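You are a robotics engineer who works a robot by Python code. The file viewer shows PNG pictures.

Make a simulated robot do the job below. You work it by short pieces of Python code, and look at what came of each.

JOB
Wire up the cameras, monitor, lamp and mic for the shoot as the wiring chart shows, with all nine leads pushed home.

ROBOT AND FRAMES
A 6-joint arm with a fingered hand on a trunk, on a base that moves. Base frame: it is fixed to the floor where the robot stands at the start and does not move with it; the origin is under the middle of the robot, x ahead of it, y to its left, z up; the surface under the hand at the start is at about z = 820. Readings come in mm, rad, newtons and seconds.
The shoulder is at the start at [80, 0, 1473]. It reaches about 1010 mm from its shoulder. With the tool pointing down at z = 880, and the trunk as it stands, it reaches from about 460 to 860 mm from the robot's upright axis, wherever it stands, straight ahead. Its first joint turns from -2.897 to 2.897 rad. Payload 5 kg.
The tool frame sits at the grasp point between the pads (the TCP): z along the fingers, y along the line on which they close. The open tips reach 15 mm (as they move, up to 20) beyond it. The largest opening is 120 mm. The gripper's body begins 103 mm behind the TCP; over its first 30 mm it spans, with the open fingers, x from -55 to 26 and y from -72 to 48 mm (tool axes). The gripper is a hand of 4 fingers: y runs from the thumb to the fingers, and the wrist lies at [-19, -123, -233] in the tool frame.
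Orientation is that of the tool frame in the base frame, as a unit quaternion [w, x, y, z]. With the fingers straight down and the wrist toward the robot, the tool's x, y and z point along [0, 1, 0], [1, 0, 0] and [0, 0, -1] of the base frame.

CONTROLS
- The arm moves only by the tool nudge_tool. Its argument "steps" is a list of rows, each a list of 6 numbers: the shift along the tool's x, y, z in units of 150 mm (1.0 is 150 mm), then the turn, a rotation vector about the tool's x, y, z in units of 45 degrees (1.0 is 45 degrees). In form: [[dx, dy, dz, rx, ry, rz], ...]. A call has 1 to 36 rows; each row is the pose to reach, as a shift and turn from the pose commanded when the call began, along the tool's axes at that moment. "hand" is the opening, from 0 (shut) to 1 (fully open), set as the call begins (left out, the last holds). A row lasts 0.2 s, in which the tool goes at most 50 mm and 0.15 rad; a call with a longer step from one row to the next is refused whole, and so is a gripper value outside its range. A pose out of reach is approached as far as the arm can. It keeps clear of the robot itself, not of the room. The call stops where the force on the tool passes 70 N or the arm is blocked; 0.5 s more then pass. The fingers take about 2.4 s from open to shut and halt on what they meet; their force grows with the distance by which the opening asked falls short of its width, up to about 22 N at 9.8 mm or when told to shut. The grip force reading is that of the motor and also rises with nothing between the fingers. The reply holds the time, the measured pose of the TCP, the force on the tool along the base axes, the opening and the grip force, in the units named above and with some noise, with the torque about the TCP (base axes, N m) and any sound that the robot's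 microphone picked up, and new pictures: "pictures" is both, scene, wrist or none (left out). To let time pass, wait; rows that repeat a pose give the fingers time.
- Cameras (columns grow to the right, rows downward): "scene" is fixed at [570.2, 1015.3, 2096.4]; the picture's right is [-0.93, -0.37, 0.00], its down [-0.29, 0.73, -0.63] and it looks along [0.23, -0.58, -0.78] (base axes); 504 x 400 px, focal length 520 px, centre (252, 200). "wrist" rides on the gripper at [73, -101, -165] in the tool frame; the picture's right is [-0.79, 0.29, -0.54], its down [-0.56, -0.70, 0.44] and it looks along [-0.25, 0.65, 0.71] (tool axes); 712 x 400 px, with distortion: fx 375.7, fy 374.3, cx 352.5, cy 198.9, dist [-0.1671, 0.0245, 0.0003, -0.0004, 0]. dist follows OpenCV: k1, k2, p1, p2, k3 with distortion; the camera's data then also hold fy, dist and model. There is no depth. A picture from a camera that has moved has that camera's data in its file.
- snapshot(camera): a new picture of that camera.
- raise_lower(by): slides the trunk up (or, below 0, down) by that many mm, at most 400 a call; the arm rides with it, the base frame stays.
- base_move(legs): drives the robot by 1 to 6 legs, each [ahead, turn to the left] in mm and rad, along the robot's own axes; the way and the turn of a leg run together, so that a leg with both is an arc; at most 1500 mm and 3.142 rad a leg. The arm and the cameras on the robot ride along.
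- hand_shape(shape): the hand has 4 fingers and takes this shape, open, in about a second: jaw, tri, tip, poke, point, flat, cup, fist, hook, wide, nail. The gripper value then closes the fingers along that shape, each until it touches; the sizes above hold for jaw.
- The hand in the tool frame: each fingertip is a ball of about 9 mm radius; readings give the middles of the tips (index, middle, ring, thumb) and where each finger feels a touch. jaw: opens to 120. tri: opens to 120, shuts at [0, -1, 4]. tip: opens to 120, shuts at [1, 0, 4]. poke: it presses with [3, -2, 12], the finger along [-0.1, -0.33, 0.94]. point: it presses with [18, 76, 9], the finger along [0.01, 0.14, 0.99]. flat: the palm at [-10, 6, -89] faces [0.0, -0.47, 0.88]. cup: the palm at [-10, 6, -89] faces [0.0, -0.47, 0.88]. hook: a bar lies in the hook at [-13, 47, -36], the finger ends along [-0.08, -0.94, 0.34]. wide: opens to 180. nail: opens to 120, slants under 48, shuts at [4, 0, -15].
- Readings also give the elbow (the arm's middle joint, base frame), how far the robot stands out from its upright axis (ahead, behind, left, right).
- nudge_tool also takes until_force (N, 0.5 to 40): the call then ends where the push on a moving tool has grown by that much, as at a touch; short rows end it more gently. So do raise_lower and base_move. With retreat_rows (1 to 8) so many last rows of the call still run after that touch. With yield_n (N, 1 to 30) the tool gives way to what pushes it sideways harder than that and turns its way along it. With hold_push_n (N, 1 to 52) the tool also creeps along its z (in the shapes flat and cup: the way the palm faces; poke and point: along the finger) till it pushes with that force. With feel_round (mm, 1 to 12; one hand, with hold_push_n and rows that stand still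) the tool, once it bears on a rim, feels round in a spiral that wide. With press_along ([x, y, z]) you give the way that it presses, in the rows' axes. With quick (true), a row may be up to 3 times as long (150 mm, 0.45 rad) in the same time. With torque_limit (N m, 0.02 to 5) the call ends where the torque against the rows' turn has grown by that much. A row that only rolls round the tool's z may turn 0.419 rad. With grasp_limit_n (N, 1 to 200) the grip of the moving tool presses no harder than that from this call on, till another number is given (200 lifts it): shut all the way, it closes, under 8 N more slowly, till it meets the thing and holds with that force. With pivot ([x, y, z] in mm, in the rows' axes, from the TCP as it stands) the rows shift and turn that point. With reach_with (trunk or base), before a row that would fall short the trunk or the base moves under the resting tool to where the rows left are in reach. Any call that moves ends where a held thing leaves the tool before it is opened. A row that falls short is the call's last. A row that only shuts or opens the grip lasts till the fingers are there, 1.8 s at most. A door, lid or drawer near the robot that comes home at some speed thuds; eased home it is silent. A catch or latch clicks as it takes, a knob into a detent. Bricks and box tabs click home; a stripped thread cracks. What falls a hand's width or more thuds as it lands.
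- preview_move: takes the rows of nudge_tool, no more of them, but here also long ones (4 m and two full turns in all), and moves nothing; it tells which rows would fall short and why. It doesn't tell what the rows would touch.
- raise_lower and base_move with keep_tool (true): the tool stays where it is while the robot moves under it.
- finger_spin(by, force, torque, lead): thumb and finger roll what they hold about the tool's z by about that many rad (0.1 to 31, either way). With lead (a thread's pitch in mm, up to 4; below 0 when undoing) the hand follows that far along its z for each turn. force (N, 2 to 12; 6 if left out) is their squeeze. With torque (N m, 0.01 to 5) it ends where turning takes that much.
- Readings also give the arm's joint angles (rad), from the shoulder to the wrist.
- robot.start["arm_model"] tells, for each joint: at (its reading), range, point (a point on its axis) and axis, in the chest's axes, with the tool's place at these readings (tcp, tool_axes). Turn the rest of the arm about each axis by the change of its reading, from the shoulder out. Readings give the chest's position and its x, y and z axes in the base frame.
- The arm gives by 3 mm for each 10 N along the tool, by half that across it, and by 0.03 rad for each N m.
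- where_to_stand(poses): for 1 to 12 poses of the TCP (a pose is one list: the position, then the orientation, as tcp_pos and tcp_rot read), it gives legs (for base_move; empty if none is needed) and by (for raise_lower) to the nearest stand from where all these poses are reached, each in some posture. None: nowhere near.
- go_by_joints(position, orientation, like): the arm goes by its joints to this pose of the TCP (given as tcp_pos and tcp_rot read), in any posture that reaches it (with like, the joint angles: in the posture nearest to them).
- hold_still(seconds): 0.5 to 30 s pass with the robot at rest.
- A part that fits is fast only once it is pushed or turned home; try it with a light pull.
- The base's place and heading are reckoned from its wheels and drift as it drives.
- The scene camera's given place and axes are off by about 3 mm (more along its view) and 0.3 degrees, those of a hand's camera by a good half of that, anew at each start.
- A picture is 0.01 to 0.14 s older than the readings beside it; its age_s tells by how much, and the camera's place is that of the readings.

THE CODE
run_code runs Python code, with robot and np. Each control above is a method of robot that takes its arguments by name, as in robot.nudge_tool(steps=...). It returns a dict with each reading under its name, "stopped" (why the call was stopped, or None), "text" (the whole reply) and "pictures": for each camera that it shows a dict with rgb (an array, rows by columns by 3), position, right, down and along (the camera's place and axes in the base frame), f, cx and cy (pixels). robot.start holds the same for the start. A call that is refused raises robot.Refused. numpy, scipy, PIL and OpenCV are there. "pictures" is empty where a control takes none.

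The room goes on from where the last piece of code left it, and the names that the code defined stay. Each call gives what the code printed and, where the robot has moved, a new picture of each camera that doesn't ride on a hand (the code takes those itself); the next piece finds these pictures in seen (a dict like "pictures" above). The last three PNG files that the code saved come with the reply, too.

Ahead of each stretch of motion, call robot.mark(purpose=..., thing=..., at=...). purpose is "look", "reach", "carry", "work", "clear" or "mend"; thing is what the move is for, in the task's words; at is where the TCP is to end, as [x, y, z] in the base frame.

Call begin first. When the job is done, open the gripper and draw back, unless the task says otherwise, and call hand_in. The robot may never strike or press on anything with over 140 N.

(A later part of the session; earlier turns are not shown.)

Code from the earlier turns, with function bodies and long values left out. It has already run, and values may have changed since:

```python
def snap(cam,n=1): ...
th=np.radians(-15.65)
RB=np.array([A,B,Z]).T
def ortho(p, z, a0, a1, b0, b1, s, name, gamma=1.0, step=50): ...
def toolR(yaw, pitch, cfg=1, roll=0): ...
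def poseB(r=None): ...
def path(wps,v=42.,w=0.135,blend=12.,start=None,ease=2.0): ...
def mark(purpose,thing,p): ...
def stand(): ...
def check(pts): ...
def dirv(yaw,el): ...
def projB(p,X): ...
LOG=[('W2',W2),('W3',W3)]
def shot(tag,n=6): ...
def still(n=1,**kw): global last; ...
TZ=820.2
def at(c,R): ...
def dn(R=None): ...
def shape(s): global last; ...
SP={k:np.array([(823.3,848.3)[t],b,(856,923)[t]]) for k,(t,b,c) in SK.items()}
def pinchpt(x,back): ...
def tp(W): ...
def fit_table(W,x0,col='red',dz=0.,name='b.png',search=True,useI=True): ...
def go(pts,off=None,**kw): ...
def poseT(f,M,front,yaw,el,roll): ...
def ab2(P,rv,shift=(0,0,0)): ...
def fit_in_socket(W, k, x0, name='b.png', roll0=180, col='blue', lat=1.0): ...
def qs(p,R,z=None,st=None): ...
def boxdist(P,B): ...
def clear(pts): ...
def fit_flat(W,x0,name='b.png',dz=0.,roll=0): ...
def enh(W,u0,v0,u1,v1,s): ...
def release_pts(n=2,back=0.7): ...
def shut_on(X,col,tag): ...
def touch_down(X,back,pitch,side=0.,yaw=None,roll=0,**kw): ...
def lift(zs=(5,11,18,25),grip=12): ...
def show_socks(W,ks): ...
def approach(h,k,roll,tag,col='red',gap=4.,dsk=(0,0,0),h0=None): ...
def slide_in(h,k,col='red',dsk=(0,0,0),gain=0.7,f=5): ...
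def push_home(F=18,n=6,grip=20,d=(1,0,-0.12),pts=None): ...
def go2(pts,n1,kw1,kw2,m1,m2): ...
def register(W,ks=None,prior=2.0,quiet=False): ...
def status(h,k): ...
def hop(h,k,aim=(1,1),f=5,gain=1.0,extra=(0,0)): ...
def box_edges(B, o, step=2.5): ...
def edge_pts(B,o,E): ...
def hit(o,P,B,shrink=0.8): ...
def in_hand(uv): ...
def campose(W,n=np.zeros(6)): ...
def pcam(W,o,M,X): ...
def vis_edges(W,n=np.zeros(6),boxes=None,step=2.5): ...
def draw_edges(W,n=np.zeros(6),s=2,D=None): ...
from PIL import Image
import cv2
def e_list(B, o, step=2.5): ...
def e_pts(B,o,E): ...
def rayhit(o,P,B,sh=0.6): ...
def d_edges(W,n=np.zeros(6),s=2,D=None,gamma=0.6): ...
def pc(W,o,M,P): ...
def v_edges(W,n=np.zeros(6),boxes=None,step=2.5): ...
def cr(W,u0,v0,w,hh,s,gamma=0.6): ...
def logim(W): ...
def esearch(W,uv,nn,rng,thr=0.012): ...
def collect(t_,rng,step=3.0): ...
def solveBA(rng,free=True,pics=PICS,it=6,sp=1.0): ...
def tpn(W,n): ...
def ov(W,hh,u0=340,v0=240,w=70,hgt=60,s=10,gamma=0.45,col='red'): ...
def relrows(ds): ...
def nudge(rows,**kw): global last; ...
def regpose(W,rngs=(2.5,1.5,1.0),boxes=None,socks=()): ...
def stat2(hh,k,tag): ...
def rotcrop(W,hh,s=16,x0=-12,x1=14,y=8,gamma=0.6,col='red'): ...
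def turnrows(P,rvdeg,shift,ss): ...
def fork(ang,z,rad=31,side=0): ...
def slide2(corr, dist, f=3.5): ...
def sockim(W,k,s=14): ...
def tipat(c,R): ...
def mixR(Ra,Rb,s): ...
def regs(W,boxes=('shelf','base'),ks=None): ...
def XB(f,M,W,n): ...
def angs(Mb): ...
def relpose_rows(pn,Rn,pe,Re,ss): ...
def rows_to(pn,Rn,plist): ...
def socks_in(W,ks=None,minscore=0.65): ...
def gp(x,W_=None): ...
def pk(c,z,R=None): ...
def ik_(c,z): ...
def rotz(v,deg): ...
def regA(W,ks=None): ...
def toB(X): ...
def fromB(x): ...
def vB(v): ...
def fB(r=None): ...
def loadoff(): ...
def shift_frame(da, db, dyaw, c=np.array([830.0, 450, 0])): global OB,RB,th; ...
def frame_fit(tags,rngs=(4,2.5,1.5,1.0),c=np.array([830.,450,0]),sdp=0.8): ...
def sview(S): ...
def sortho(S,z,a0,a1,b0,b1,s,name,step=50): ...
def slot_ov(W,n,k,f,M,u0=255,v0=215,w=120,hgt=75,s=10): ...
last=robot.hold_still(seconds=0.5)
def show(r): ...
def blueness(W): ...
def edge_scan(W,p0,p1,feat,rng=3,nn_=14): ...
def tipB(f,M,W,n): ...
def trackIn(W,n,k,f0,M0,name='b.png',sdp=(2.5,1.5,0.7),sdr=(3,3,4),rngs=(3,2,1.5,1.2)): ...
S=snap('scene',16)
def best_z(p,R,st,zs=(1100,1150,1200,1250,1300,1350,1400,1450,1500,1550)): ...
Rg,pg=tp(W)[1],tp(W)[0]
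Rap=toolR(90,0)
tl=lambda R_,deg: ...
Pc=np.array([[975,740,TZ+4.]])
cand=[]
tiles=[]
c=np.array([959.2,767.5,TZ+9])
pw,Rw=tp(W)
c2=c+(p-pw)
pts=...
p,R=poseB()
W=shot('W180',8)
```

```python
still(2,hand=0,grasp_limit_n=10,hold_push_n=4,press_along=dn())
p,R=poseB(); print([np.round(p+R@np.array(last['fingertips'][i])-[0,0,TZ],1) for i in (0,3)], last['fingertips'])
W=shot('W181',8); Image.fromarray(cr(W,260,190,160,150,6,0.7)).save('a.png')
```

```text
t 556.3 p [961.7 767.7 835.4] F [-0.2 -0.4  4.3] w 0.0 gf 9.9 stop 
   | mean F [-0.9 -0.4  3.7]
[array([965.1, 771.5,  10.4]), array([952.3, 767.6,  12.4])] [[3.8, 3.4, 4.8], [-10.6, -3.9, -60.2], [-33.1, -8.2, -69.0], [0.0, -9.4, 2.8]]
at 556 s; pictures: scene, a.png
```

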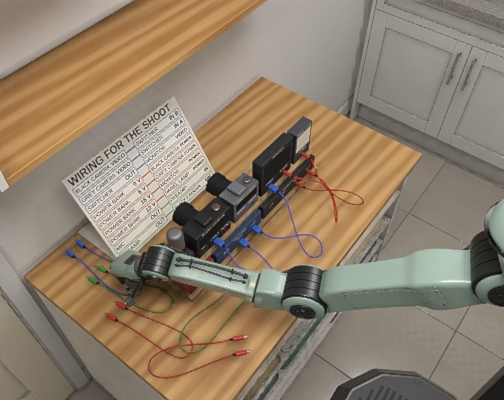

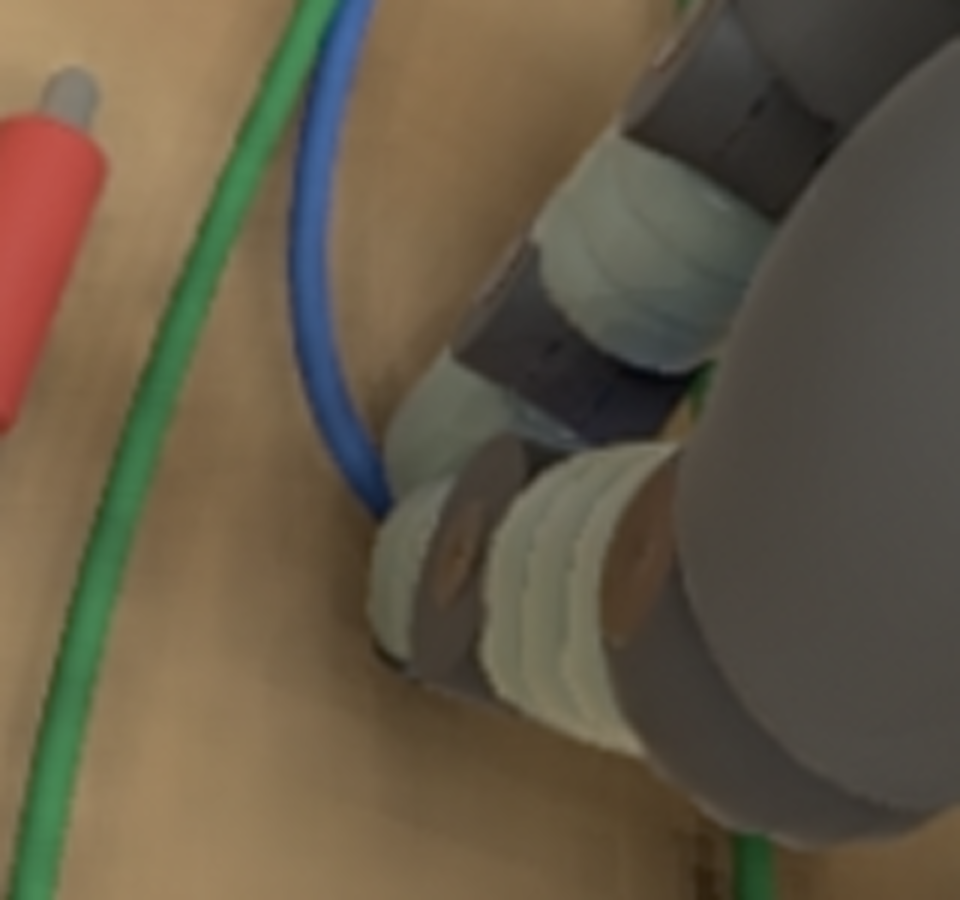

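```python
p,R=poseB()
mark('carry','last blue lead, by its loop',p+[0,0,250])
nudge(relrows([[0,0,4],[0,0,9],[0,0,16]]))
print(last['fingertips'])
W=shot('W182',8); Image.fromarray(cr(W,260,190,160,150,6,0.7)).save('a.png')
```

```text
t 557.4 p [961.  767.3 849.6] F [-0.1  0.3  0. ] w 0.0 gf 10.3 stop 
[[3.8, 5.5, 5.2], [-10.9, -3.8, -66.2], [-33.1, -7.1, -73.5], [-0.5, -9.7, 3.6]]
at 558 s; pictures: scene, a.png
```

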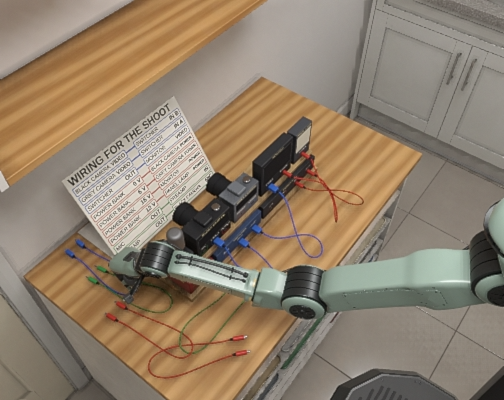

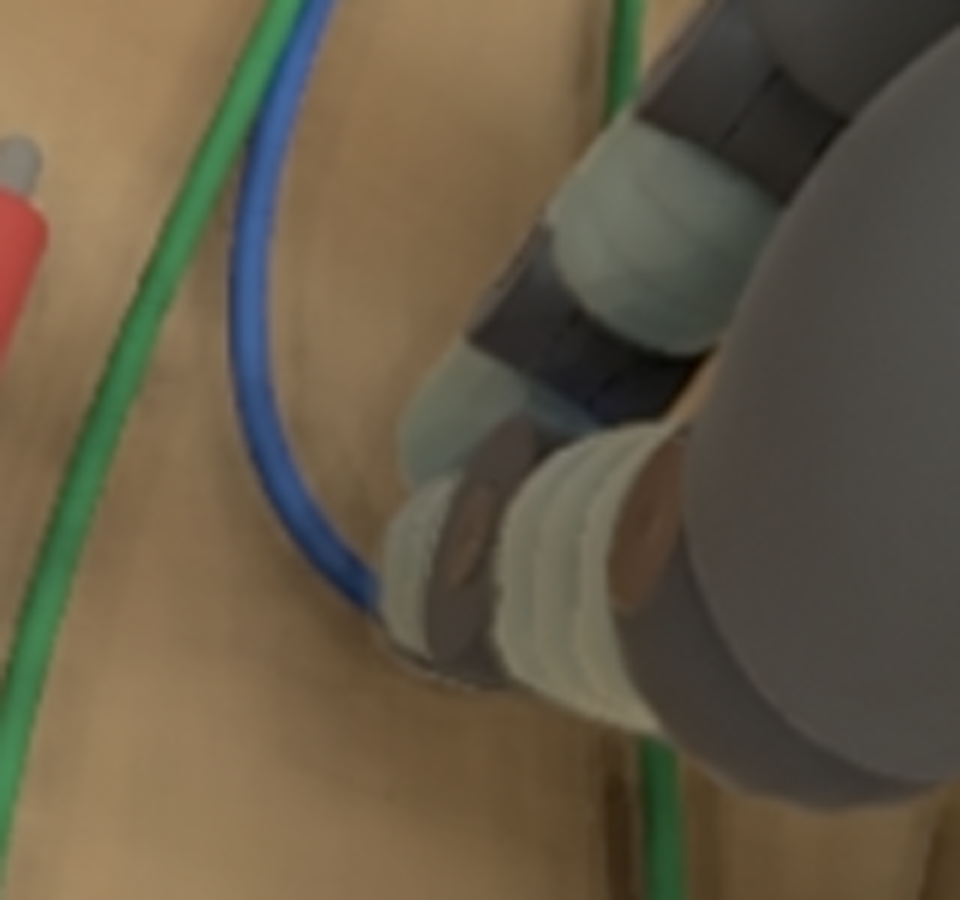

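```python
print(robot.start['text'][:1500] if 'text' in robot.start else robot.start.keys())
W0_=dict(LOG)['W178']
G1R=fit_table(W0_,[1090,775,8],'green',name='a.png'); G1L=fit_table(W0_,[1083,816,8],'green',name='b.png')
R1L=fit_table(W0_,[964,860,7],'red',name='c.png'); R1R=fit_table(W0_,[968,820,7],'red',name='c.png')
T={}
T['G1R']=at(pinchpt(G1R,20.5),toolR(G1R[3]-5,24)); T['G1L']=at(pinchpt(G1L,20.5),toolR(G1L[3]-5,24))
T['R1L']=at(pinchpt(R1L,20.5),toolR(R1L[3]-5,24))
T['GC_VID']=(pg+SP['GC_VID']-SP['BC_VID'],Rg); T['IN_A']=at(SP['IN_A']-[50,0,0],toolR(-4,22))
for k_ in ('PRE_IN','MIC_OUT','9V'): T[k_]=at(SP[k_]-[50,0,0],toolR(-5,24))
T['R2a']=at([662,703,TZ+5],toolR(-135,24)); T['R2b']=at([630,735,TZ+5],toolR(-130,24))
for a_ in (195,222):
    for b_ in (640,700,760,820):
        print((a_,b_),{k_:best_z(p_,R_,(a_,b_,3)) for k_,(p_,R_) in T.items()})
```

```text
clock: 0.0
tcp_pos: [684.5, -342.3, 1186.9]
tcp_rot: [0.0, 0.708, 0.707, 0.0]
contact_force: [0.1, -0.1, -0.6]
ft_torque: [-0.01, -0.03, -0.03]
width: 119.6
finger_force: 0.0
shape: jaw
fingertips: [[8.1, 68.2, 4.4], [-14.1, 68.7, 5.3], [-35.2, 69.0, -0.4], [-0.5, -69.7, 2.3]]
joint angles: [0.644, 0.819, 0.0, 1.484, 0.375, -1.747, -0.471]
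elbow: [340.0, -195.6, 1218.8]
trunk travel left (down, up): [-752.0, 88.0]
robot x, y, heading: [0.2, -0.9, -0.001]
stands out: [777.0, 296.0, 338.0, 414.0]
chest position: [0.4, -1.1, 1473.0]
chest axes: [[1.0, 0.0, -0.0001], [0.0, 1.0, 0.0001], [0.0001, -0.0001, 1.0]]
table [1093.8  776.4  825.7   10.     0. ] res 0.07 n 86
table [1086.9  815.7  825.7    7.9    0. ] res 0.08 n 88
table [963.7 859.4 825.7   7.4   0. ] res 0.2 n 147
table [968.7 819.8 825.7   7.3   0. ] res 0.07 n 144
(195, 640) {'G1R': (1100, 1200), 'G1L': (1100, 1100), 'R1L': (1150, 1350), 'GC_VID': (1300, 1500), 'IN_A': (1250, 1550), 'PRE_IN': (1350, 1550), 'MIC_OUT': (1400, 1550), '9V': (1100, 1550), 'R2a': (1500, 1500), 'R2b': None}
(195, 700) {'G1R': (1100, 1250), 'G1L': (1100, 1200), 'R1L': (1150, 1400), 'GC_VID': (1300, 1450), 'IN_A': (1250, 1550), 'PRE_IN': (1300, 1550), 'MIC_OUT': (1350, 1550), '9V': (1100, 1550), 'R2a': None, 'R2b': None}
(195, 760) {'G1R': (1100, 1250), 'G1L': (1100, 1250), 'R1L': (1150, 1450), 'GC_VID': (1250, 1400), 'IN_A': (1200, 1550), 'PRE_IN': (1250, 1550), 'MIC_OUT': (1300, 1550), '9V': (1100, 1550), 'R2a': None, 'R2b': None}
(195, 820) {'G1R': (1100, 1300), 'G1L': (1100, 1300), 'R1L': (1150, 1450), 'GC_VID': (1200, 1250), 'IN_A': (1150, 1550), 'PRE_IN': (1200, 1550), 'MIC_OUT': (1300, 1550), '9V': (1100, 1500), 'R2a': None, 'R2b': None}
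(222, 640) {'G1R': (1100, 1250), 'G1L': (1100, 1200), 'R1L': (1200, 1400), 'GC_VID': (1350, 1550), 'IN_A': (1250, 1550), 'PRE_IN': (1350, 1550), 'MIC_OUT': (1400, 1550), '9V': (1150, 1550), 'R2a': None, 'R2b': (1550, 1550)}
(222, 700) {'G1R': (1100, 1300), 'G1L': (1100, 1300), 'R1L': (1200, 1450), 'GC_VID': (1350, 1500), 'IN_A': (1250, 1550), 'PRE_IN': (1300, 1550), 'MIC_OUT': (1350, 1550), '9V': (1100, 1550), 'R2a': None, 'R2b': (1550, 1550)}
(222, 760) {'G1R': (1100, 1350), 'G1L': (1100, 1300), 'R1L': (1200, 1450), 'GC_VID': (1300, 1400), 'IN_A': (1200, 1550), 'PRE_IN': (1250, 1550), 'MIC_OUT': (1300, 1550), '9V': (1100, 1550), 'R2a': None, 'R2b': (1550, 1550)}
(222, 820) {'G1R': (1100, 1350), 'G1L': (1100, 1350), 'R1L': (1150, 1500), 'GC_VID': (1250, 1300), 'IN_A': (1200, 1550), 'PRE_IN': (1250, 1550), 'MIC_OUT': (1300, 1550), '9V': (1100, 1500), 'R2a': None, 'R2b': (1550, 1550)}
at 558 s; pictures: a.png, b.png, c.png
```

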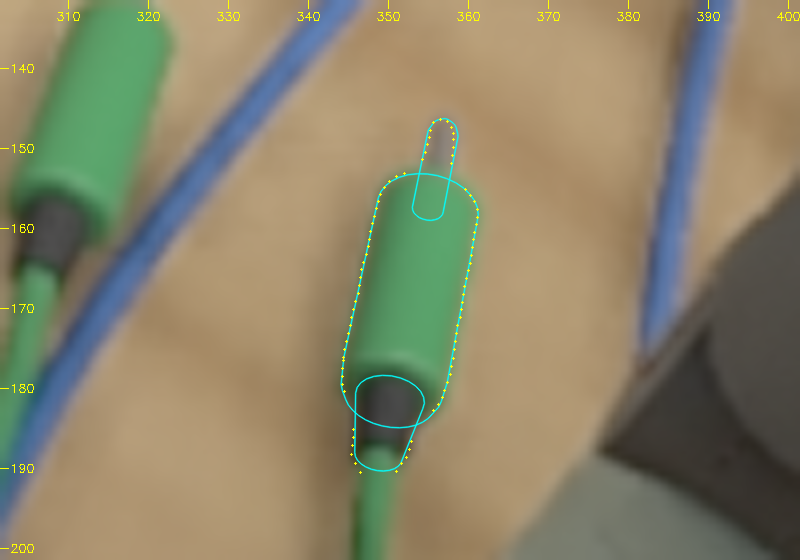

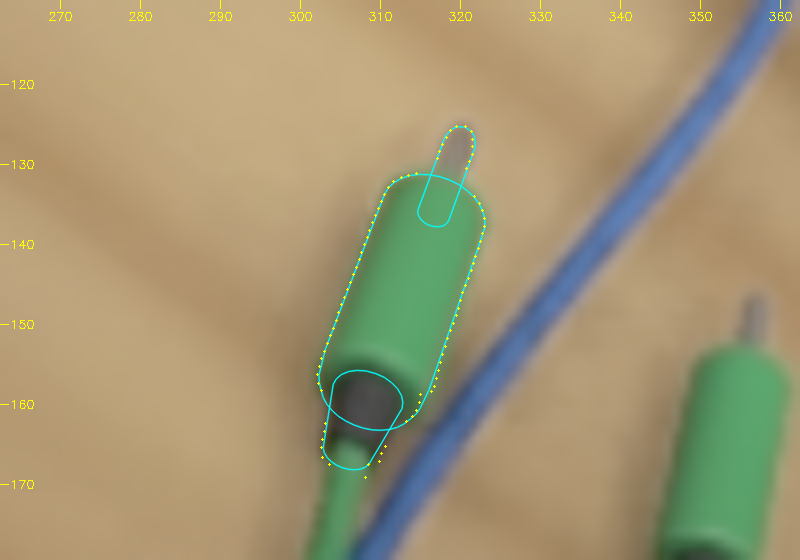

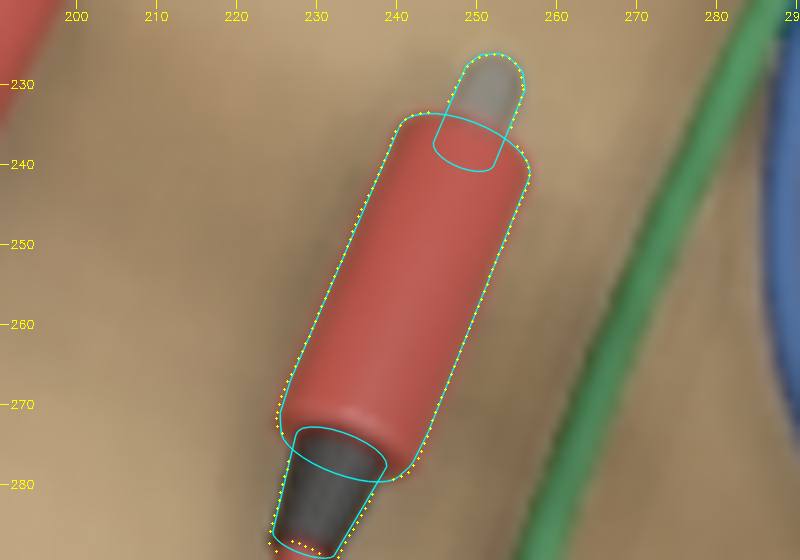

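```python
print('start at bench',toB([0,0,0]).round(0),'scene cam',toB(S['position']).round(0),'th',np.degrees(th))
for Pq in ([150,1000,0],[400,1100,0],[450,900,0]):
    Pc=np.array([Pq],float); cand=[]
    for tg,Wk in LOG:
        try:
            uv=projB(Wk,Pc)[0]; o=toB(Wk['position']); d=np.linalg.norm(o-Pc[0]); al=RB.T@np.array(Wk['along'])
            if (Pc[0]-o)@al/d>0.62 and 5<uv[0]<707 and 5<uv[1]<395: cand.append((tg,uv.round(0).tolist()))
        except Exception as e: pass
    print(Pq,cand[:10],len(cand))
S3=snap('scene',8)
sortho(S3,60,-100,900,0,1300,0.8,'a.png',step=100)
sortho(S3,300,-100,900,0,1300,0.8,'b.png',step=100)
```

```text
start at bench [  0. -11.   0.] scene cam [ 260. 1124. 2096.] th -16.432270253761228
[150, 1000, 0] [('W29', [397.0, 143.0]), ('W30', [402.0, 157.0]), ('W31', [645.0, 389.0]), ('W32', [637.0, 388.0]), ('W36', [28.0, 385.0]), ('W37', [26.0, 384.0]), ('W38', [28.0, 380.0]), ('W39', [28.0, 382.0]), ('W40', [29.0, 379.0]), ('W43', [20.0, 378.0])] 53
[400, 1100, 0] [('W14', [20.0, 297.0]), ('W15', [21.0, 288.0]), ('W16', [24.0, 284.0]), ('W17', [28.0, 278.0]), ('W18', [11.0, 298.0]), ('W19', [10.0, 297.0]), ('W20', [8.0, 297.0]), ('W21', [9.0, 294.0]), ('W22', [11.0, 290.0]), ('W23', [5.0, 310.0])] 70
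[450, 900, 0] [('W14', [72.0, 330.0]), ('W15', [73.0, 320.0]), ('W16', [76.0, 317.0]), ('W17', [80.0, 310.0]), ('W18', [61.0, 336.0]), ('W19', [62.0, 332.0]), ('W20', [61.0, 332.0]), ('W21', [61.0, 329.0]), ('W22', [63.0, 325.0]), ('W23', [58.0, 346.0])] 76
at 558 s; pictures: a.png, b.png
```

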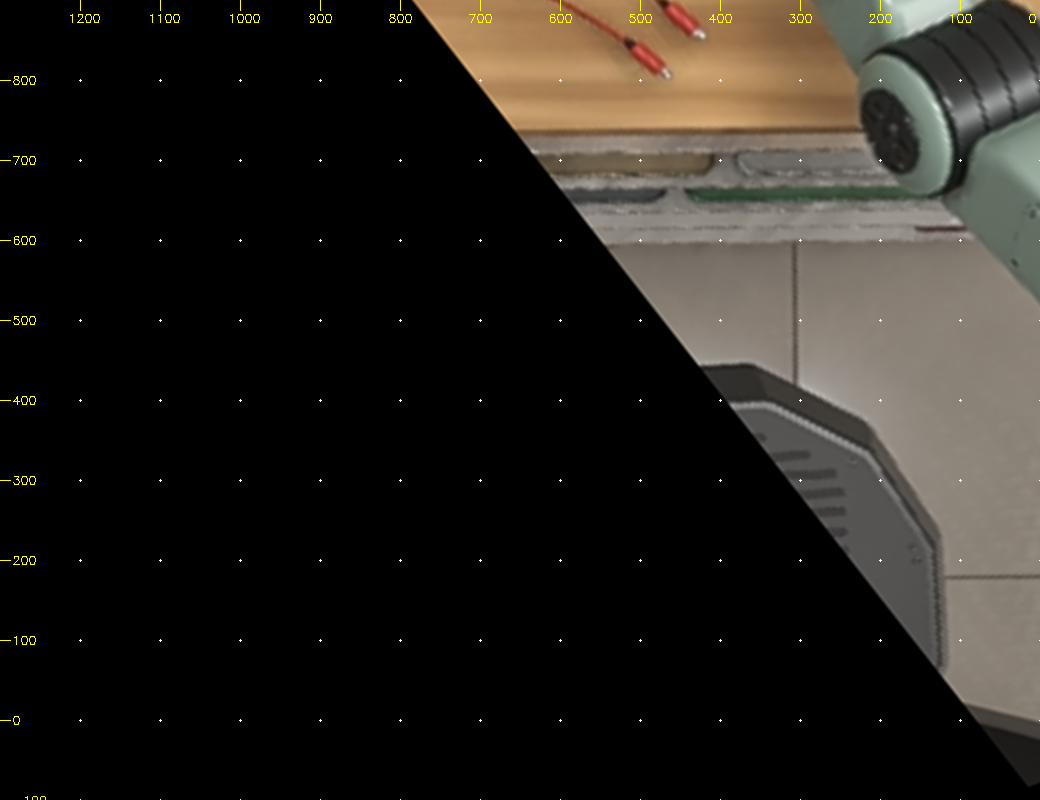

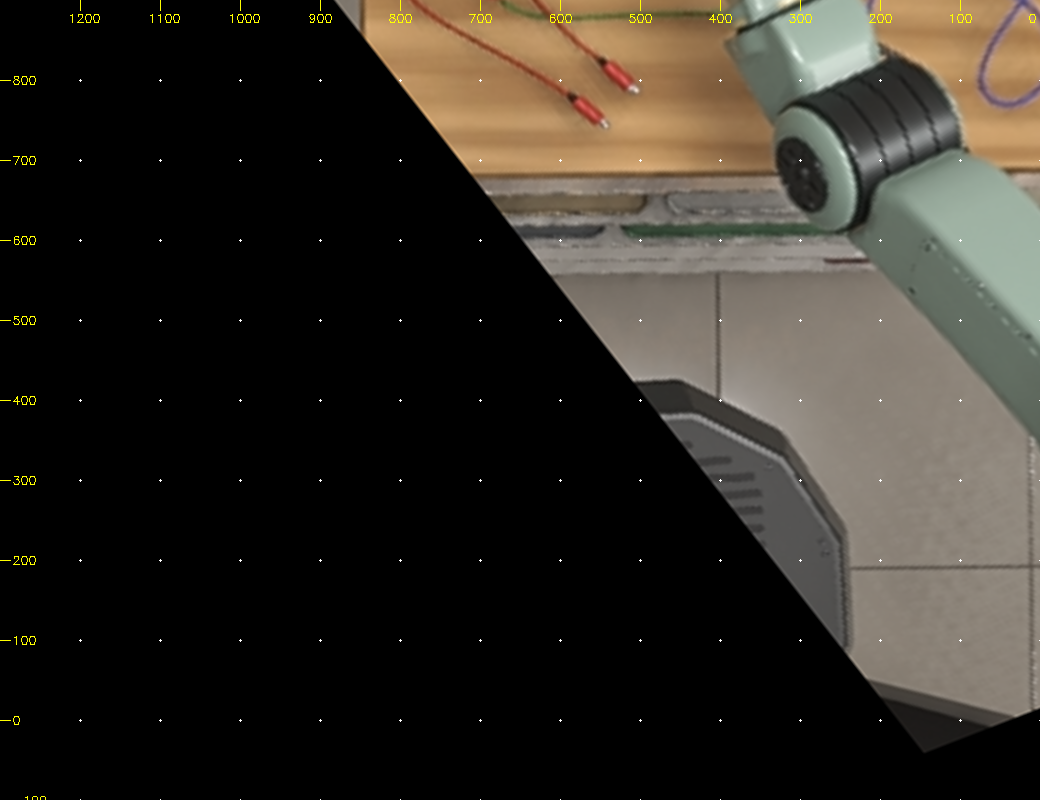

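```python
L_=dict(LOG)
Image.fromarray(np.vstack([np.hstack([L_['W29']['rgb'],L_['W31']['rgb']]),np.hstack([L_['W14']['rgb'],L_['W40']['rgb']])])).save('a.png')
ortho(L_['W29'],0,-400,900,300,1700,0.7,'b.png',step=100)
```

```text
at 558 s; pictures: a.png, b.png
```

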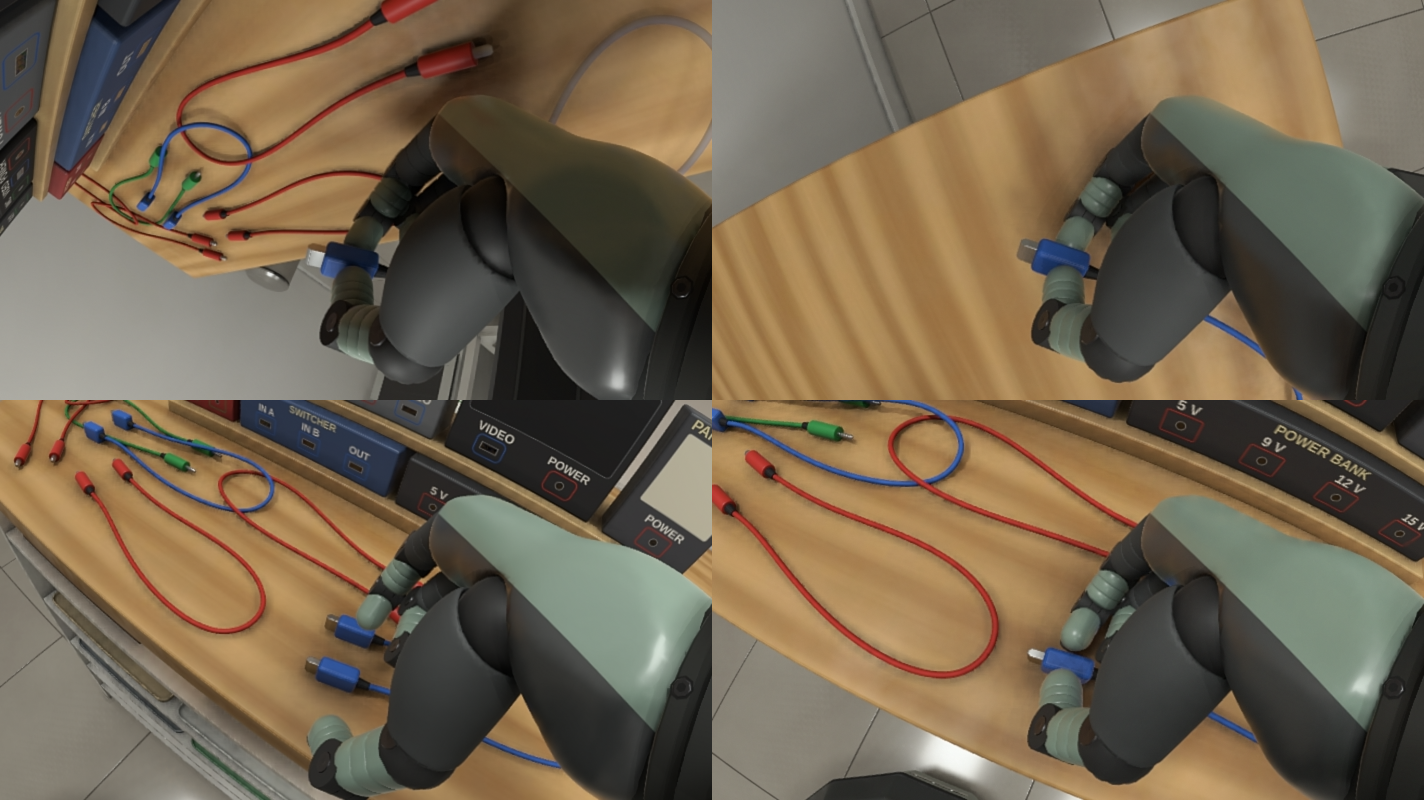

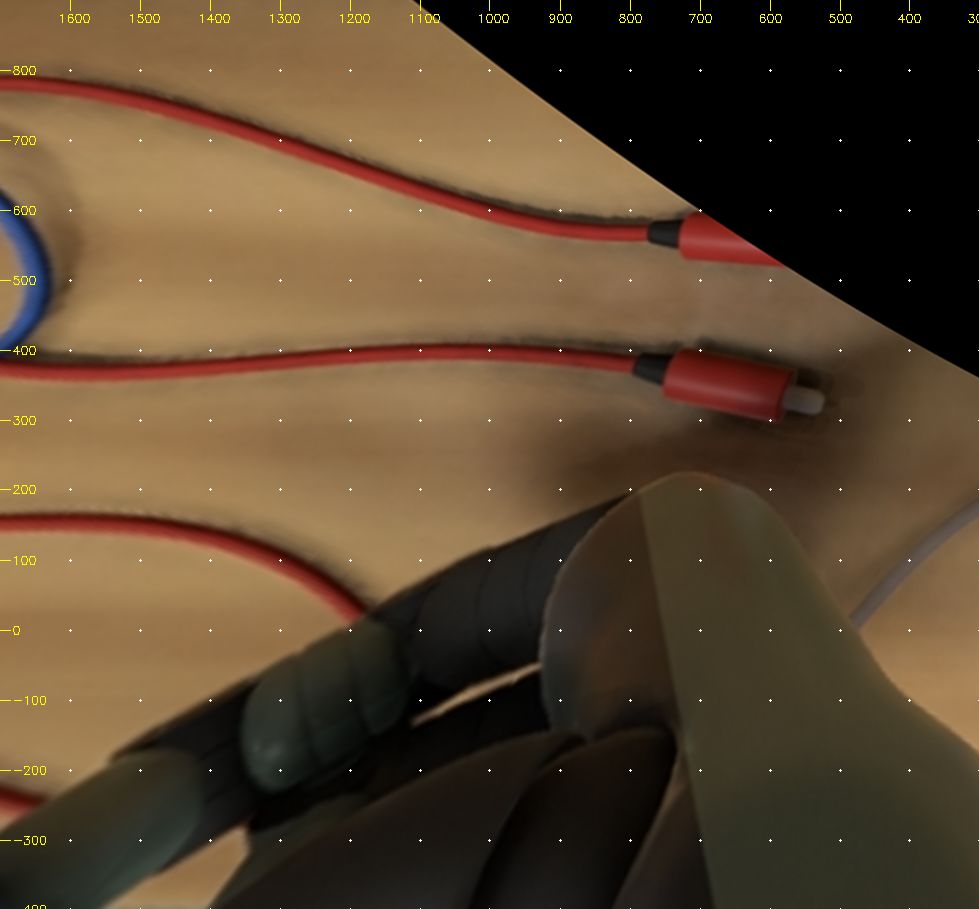

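```python
Pc=np.array([[150,1000,0.]]); cand=[]
for tg,Wk in LOG:
    try:
        uv=projB(Wk,Pc)[0]; o=toB(Wk['position']); d=np.linalg.norm(o-Pc[0]); al=RB.T@np.array(Wk['along'])
        s=(o[2]-TZ)/o[2]; hit=o+(Pc[0]-o)*s
        if (Pc[0]-o)@al/d>0.62 and 5<uv[0]<707 and 5<uv[1]<395 and hit[0]<560: cand.append((tg,uv.round(0).tolist(),round(hit[0])))
    except Exception as e: pass
print(cand)
ims=[ortho(L_[t_],0,-400,900,300,1700,0.45,None,step=200) for t_ in ['W14','W40']+[c_[0] for c_ in cand[::max(1,len(cand)//4)]][:4]]
while len(ims)%2: ims.append(np.zeros_like(ims[0]))
Image.fromarray(np.vstack([np.hstack(ims[i:i+2]) for i in range(0,len(ims),2)])).save('a.png')
```

```text
[('W32', [637.0, 388.0], 559), ('W36', [28.0, 385.0], 508), ('W37', [26.0, 384.0], 505), ('W38', [28.0, 380.0], 494), ('W39', [28.0, 382.0], 500), ('W40', [29.0, 379.0], 494), ('W43', [20.0, 378.0], 488), ('W44', [20.0, 376.0], 485), ('W46', [10.0, 356.0], 476), ('W48', [25.0, 338.0], 502), ('W49', [27.0, 332.0], 488), ('W50', [30.0, 331.0], 487)]
at 558 s; pictures: a.png
```

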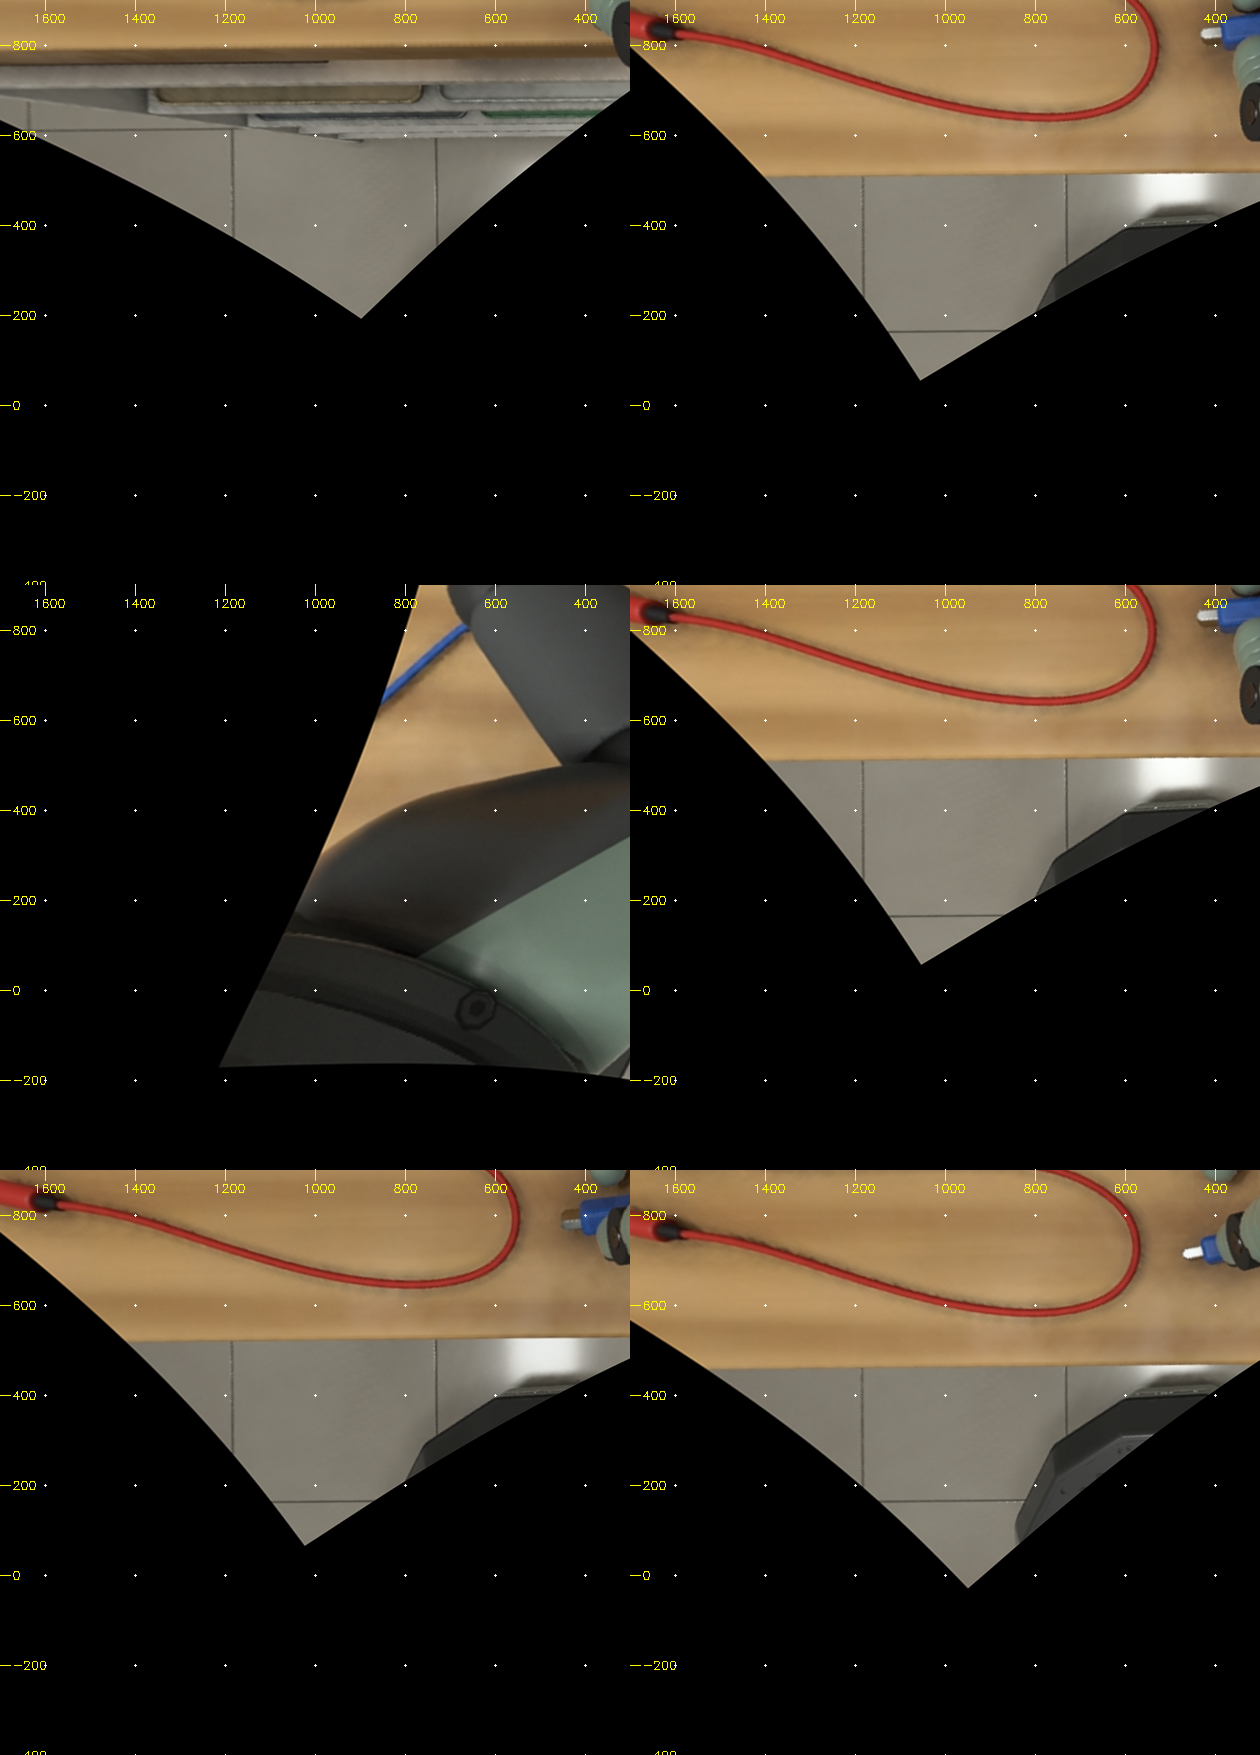

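```python
p,R=poseB()
hv=at(pinchpt(G1L,20.5)+[-8,0,40],toolR(G1L[3]-4,24))
mark('reach','green lead plug (back left)',at(pinchpt(G1L,20.5),toolR(G1L[3]-4,24))[0])
pts=path([(p+[-4,4,35],R),(np.array([940,790,925.]),toolR(80,3))])
check(pts); clear(pts); go(pts,hand=24/120)
shape('nail')
st=stand(); d=np.array([218,770])-np.array(st[:2]); ang=np.arctan2(d[1],d[0])
legs=[[0,float(ang-np.radians(st[2]))],[float(np.linalg.norm(d)),0],[0,float(np.radians(2)-ang)]]; print(legs)
last=robot.base_move(legs=legs,keep_tool=True); show(last); print(np.round(stand(),1))
W=shot('W183',8); Image.fromarray(W['rgb']).save('a.png')
```

```text
n 4 qmin [-0.43  0.86  0.87 -0.35 -1.36  0.47] qmax [-0.38  0.87  1.04 -0.27 -1.15  0.66] nan 0 maxstep 0.12
clearance cam, wrist, body [134.  45.  23.] at rows [0 0 0]
t 559.2 p [940.5 791.1 923.2] F [ 0.3 -1.   0.3] w 24.3 gf 0.1 stop 
t 560.1 p [940.6 790.8 923.4] F [ 0.1 -0.2  0.1] w 108.7 gf 0.1 stop 
[[0, 1.2765411177400718], [319.5219909038439, 0], [0, -1.2984317522058428]]
t 588.2 p [951.5 781.4 924.5] F [-0.2  0.2 -0.1] w 108.8 gf 0.0 stop 
[ 233.1  764.     1.  1312.2]
at 589 s; pictures: scene, a.png
```

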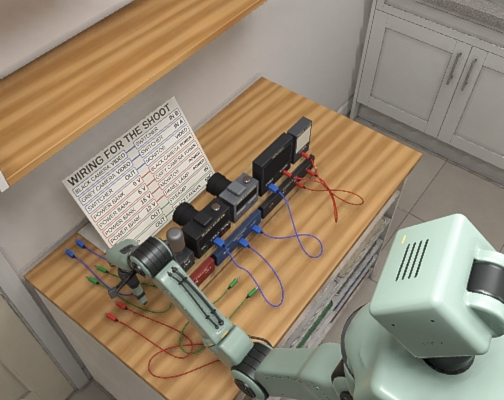

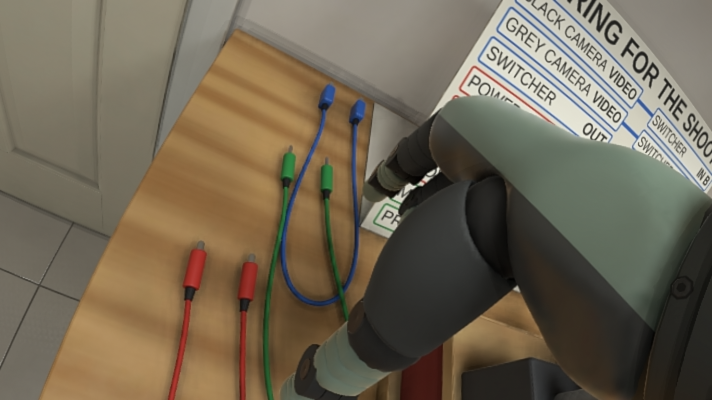

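```python
def findcol(W,col,Xg,rad=30):
    # centroid search of a plug body near the guess, in an ortho picture
    a0,a1,b0,b1=Xg[0]-14-rad-20,Xg[0]-14+rad+20,Xg[1]-rad,Xg[1]+rad
    im=ortho(W,TZ+6,a0,a1,b0,b1,2,None,step=10000).astype(np.float32)
    r_,g_,b_=im[...,0],im[...,1],im[...,2]
    m={'green':(g_>r_*1.2)&(g_>b_*1.15),'red':(r_>g_*1.9)&(r_>b_*1.9),'blue':(b_>r_*1.3)}[col].astype(np.uint8)
    m=cv2.morphologyEx(m,cv2.MORPH_OPEN,np.ones((15,15),np.uint8)); nl,lab,stt,cen=cv2.connectedComponentsWithStats(m)
    out=[]
    for i in range(1,nl):
        yy,xx=np.nonzero(lab==i); P=np.c_[a1-(yy+.5)/2,b1-(xx+.5)/2]; c=P.mean(0); u=np.linalg.svd(P-c)[2][0] if len(P)<3000 else np.linalg.eigh(np.cov(P.T))[1][:,1]
        if u@dirv(Xg[-2] if len(Xg)==5 else Xg[2],0)[:2]<0: u=-u
        out.append((np.r_[c+14*u,np.degrees(np.arctan2(u[1],u[0]))],len(P)))
    out.sort(key=lambda o:np.linalg.norm(o[0][:2]-np.array(Xg[:2])))
    return out[0][0] if out else None
A=[];B=[]
for col,Xr in (('green',G1R),('green',G1L),('red',R1L),('red',R1R)):
    g=findcol(W,col,Xr); print(np.round(g,1)); Xn=fit_table(W,[g[0],g[1],Xr[3]],col,name='c.png'); A.append(Xr[:2]); B.append(Xn[:2])
A=np.array(A);B=np.array(B); print((B-A).round(1))
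```

```text
[1107.2  773.8    7.7]
table [1105.3  774.1  825.7    9.7    0. ] res 0.08 n 85
[1100.   813.3    7.5]
table [1097.9  813.4  825.7    8.1    0. ] res 0.1 n 85
[975.6 856.9   7.1]
table [974.5 856.8 825.7   7.5   0. ] res 0.19 n 129
[980.4 817.3   7. ]
table [979.6 817.3 825.7   7.5   0. ] res 0.07 n 123
[[11.5 -2.3]
 [11.1 -2.3]
 [10.8 -2.6]
 [10.9 -2.6]]
at 589 s; pictures: c.png
```

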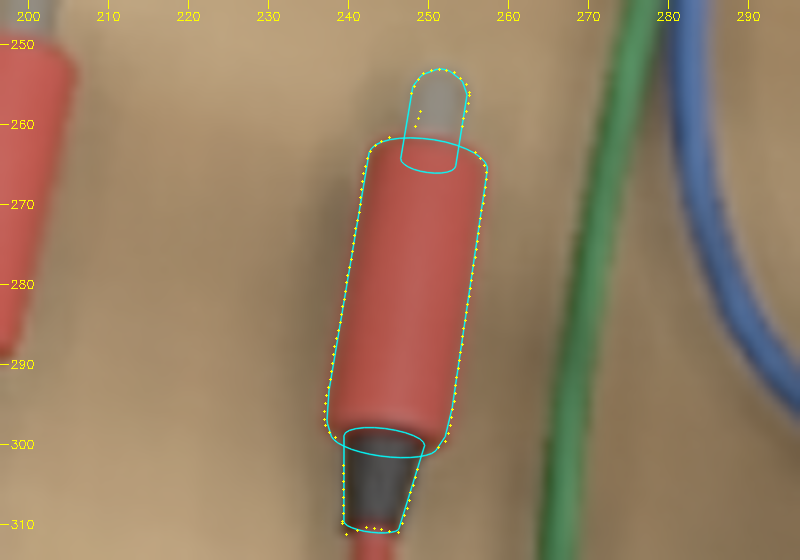

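```python
shift_frame(11.05,-2.45,0.15,c=np.array([1028.,818,0])); print(np.round(stand(),1), poseB()[0].round(1))
X=G1L.copy(); yh=X[3]-4
hv=at(pinchpt(X,20.5)+[-6,0,30],toolR(yh,24))
p,R=poseB()
pts=path([((p+hv[0])/2+[0,8,15],mixR(R,hv[1],0.62)),hv])
q=check(pts); clear(pts); print(q.round(2)[::3])
print(qs(*at(pinchpt(X,20.5),toolR(yh,24))))
```

```text
[ 221.9  768.6    0.8 1312.2] [940.4 784.  924.5]
n 12 qmin [-0.23  0.48  0.85 -0.72 -1.6   0.24] qmax [-0.01  0.8   1.77 -0.11 -1.41  1.92] nan 0 maxstep 0.19
clearance cam, wrist, body [181. 116.  38.] at rows [0 0 0]
[[-0.01  0.48  1.77 -0.11 -1.6   0.24]
 [-0.09  0.49  1.68 -0.33 -1.52  0.66]
 [-0.17  0.55  1.51 -0.53 -1.51  1.12]
 [-0.21  0.69  1.12 -0.67 -1.45  1.64]]
(array([-0.22,  0.84,  0.69, -0.73, -1.32,  2.  ]), np.float64(0.34))
at 589 s; pictures: none, as the robot has not moved
```

```python
go(pts,hand=24/120)
W=shot('W184',8)
X=fit_table(W,[G1L[0],G1L[1],G1L[3]],'green',name='b.png')
ortho(W,TZ+3,1020,1130,750,850,8,'a.png',step=10)
print(last['fingertips'])
```

```text
t 594.2 p [1063.2  814.   839.7] F [-0.  -0.2 -0.5] w 24.3 gf 0.2 stop 
table [1088.4  815.7  825.7    9.6    0. ] res 0.17 n 121
[[4.6, 21.2, -15.1], [-11.0, -4.3, -54.7], [-33.2, -7.4, -64.9], [3.0, -21.9, -16.4]]
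at 594 s; pictures: scene, b.png, a.png
```

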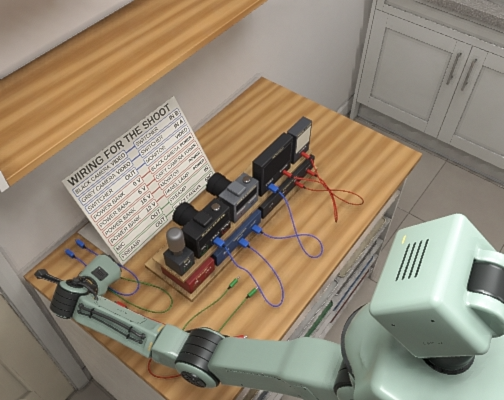

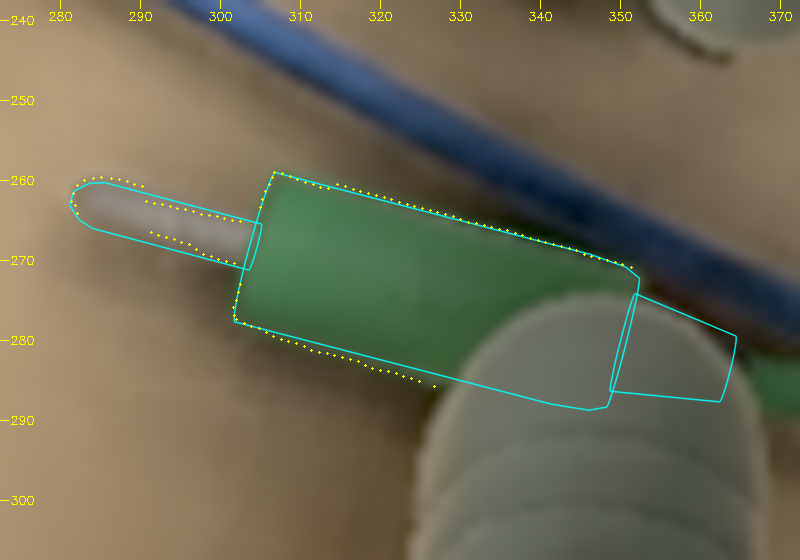

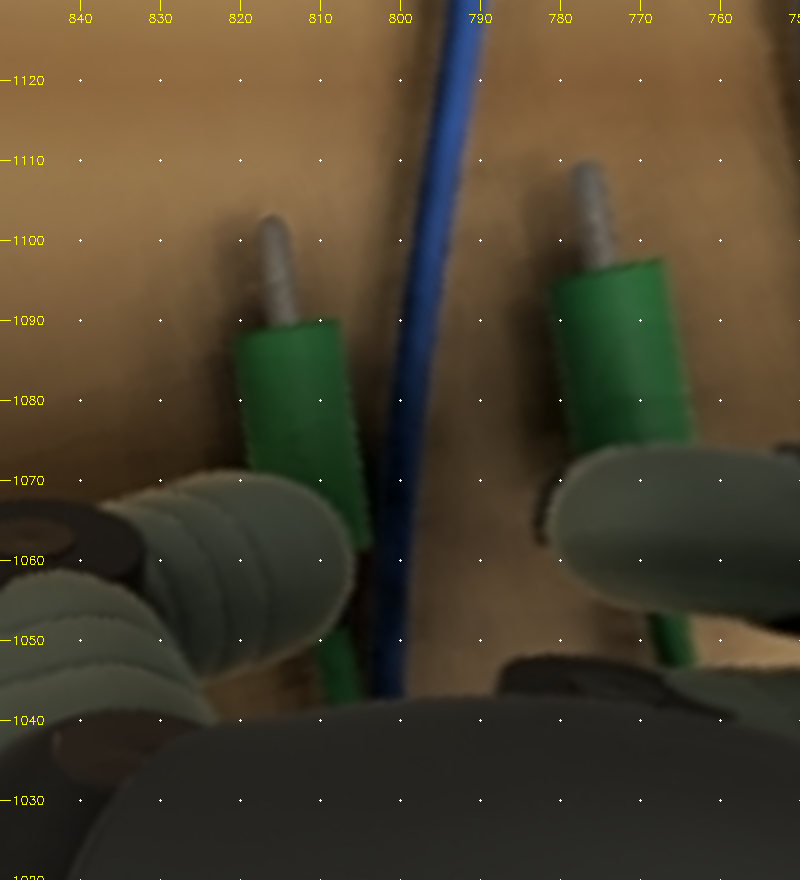

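```python
X[3]=9.0
touch_down(X,20.5,24,-0.5,X[3]-5,hand=23/120)
h=shut_on(X,'green','W185'); W=LOG[-1][1]
Image.fromarray(cr(W,270,210,140,100,8,0.5)).save('a.png'); print(last['fingertips'])
```

```text
t 596.2 p [1074.1  810.5  822.2] F [0.5 0.9 0.2] w 23.6 gf 0.1 stop stopped in row 7: the force on the
   | touch: [[-2.5, 39.9, -17.9], -, -, -]
pinch [1071.   810.2  837.8] aim [1068.2  812.   825.7] tips z [17.0, 18.1]
Traceback (most recent call last):
  File "code321", line 2, in <module>
    touch_down(X,20.5,24,-0.5,X[3]-5,hand=23/120)
    ~~~~~~~~~~^^^^^^^^^^^^^^^^^^^^^^^^^^^^^^^^^^^
  File "code170", line 8, in touch_down
    if np.mean(zz)>13: raise RuntimeError('landed high')
                       ^^^^^^^^^^^^^^^^^^^^^^^^^^^^^^^^^
RuntimeError: landed high
at 596 s; pictures: scene
```

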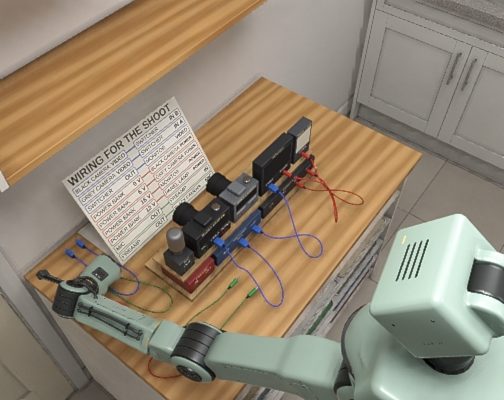

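```python
W=shot('W185',8); Image.fromarray(cr(W,260,150,180,160,6,0.5)).save('a.png')
X2=fit_table(W,[X[0],X[1],X[3]],'green',name='b.png')
p,R=poseB(); print((p+R@np.array([-2.5,39.9,-17.9])).round(1), last['fingertips'])
```

```text
table [1089.2  816.   825.7    8.6    0. ] res 0.13 n 145
[1067.5  770.1  837.7] [[4.0, 20.6, -14.6], [-11.0, -4.3, -54.7], [-33.2, -7.4, -64.9], [3.0, -21.9, -16.4]]
at 596 s; pictures: a.png, b.png
```

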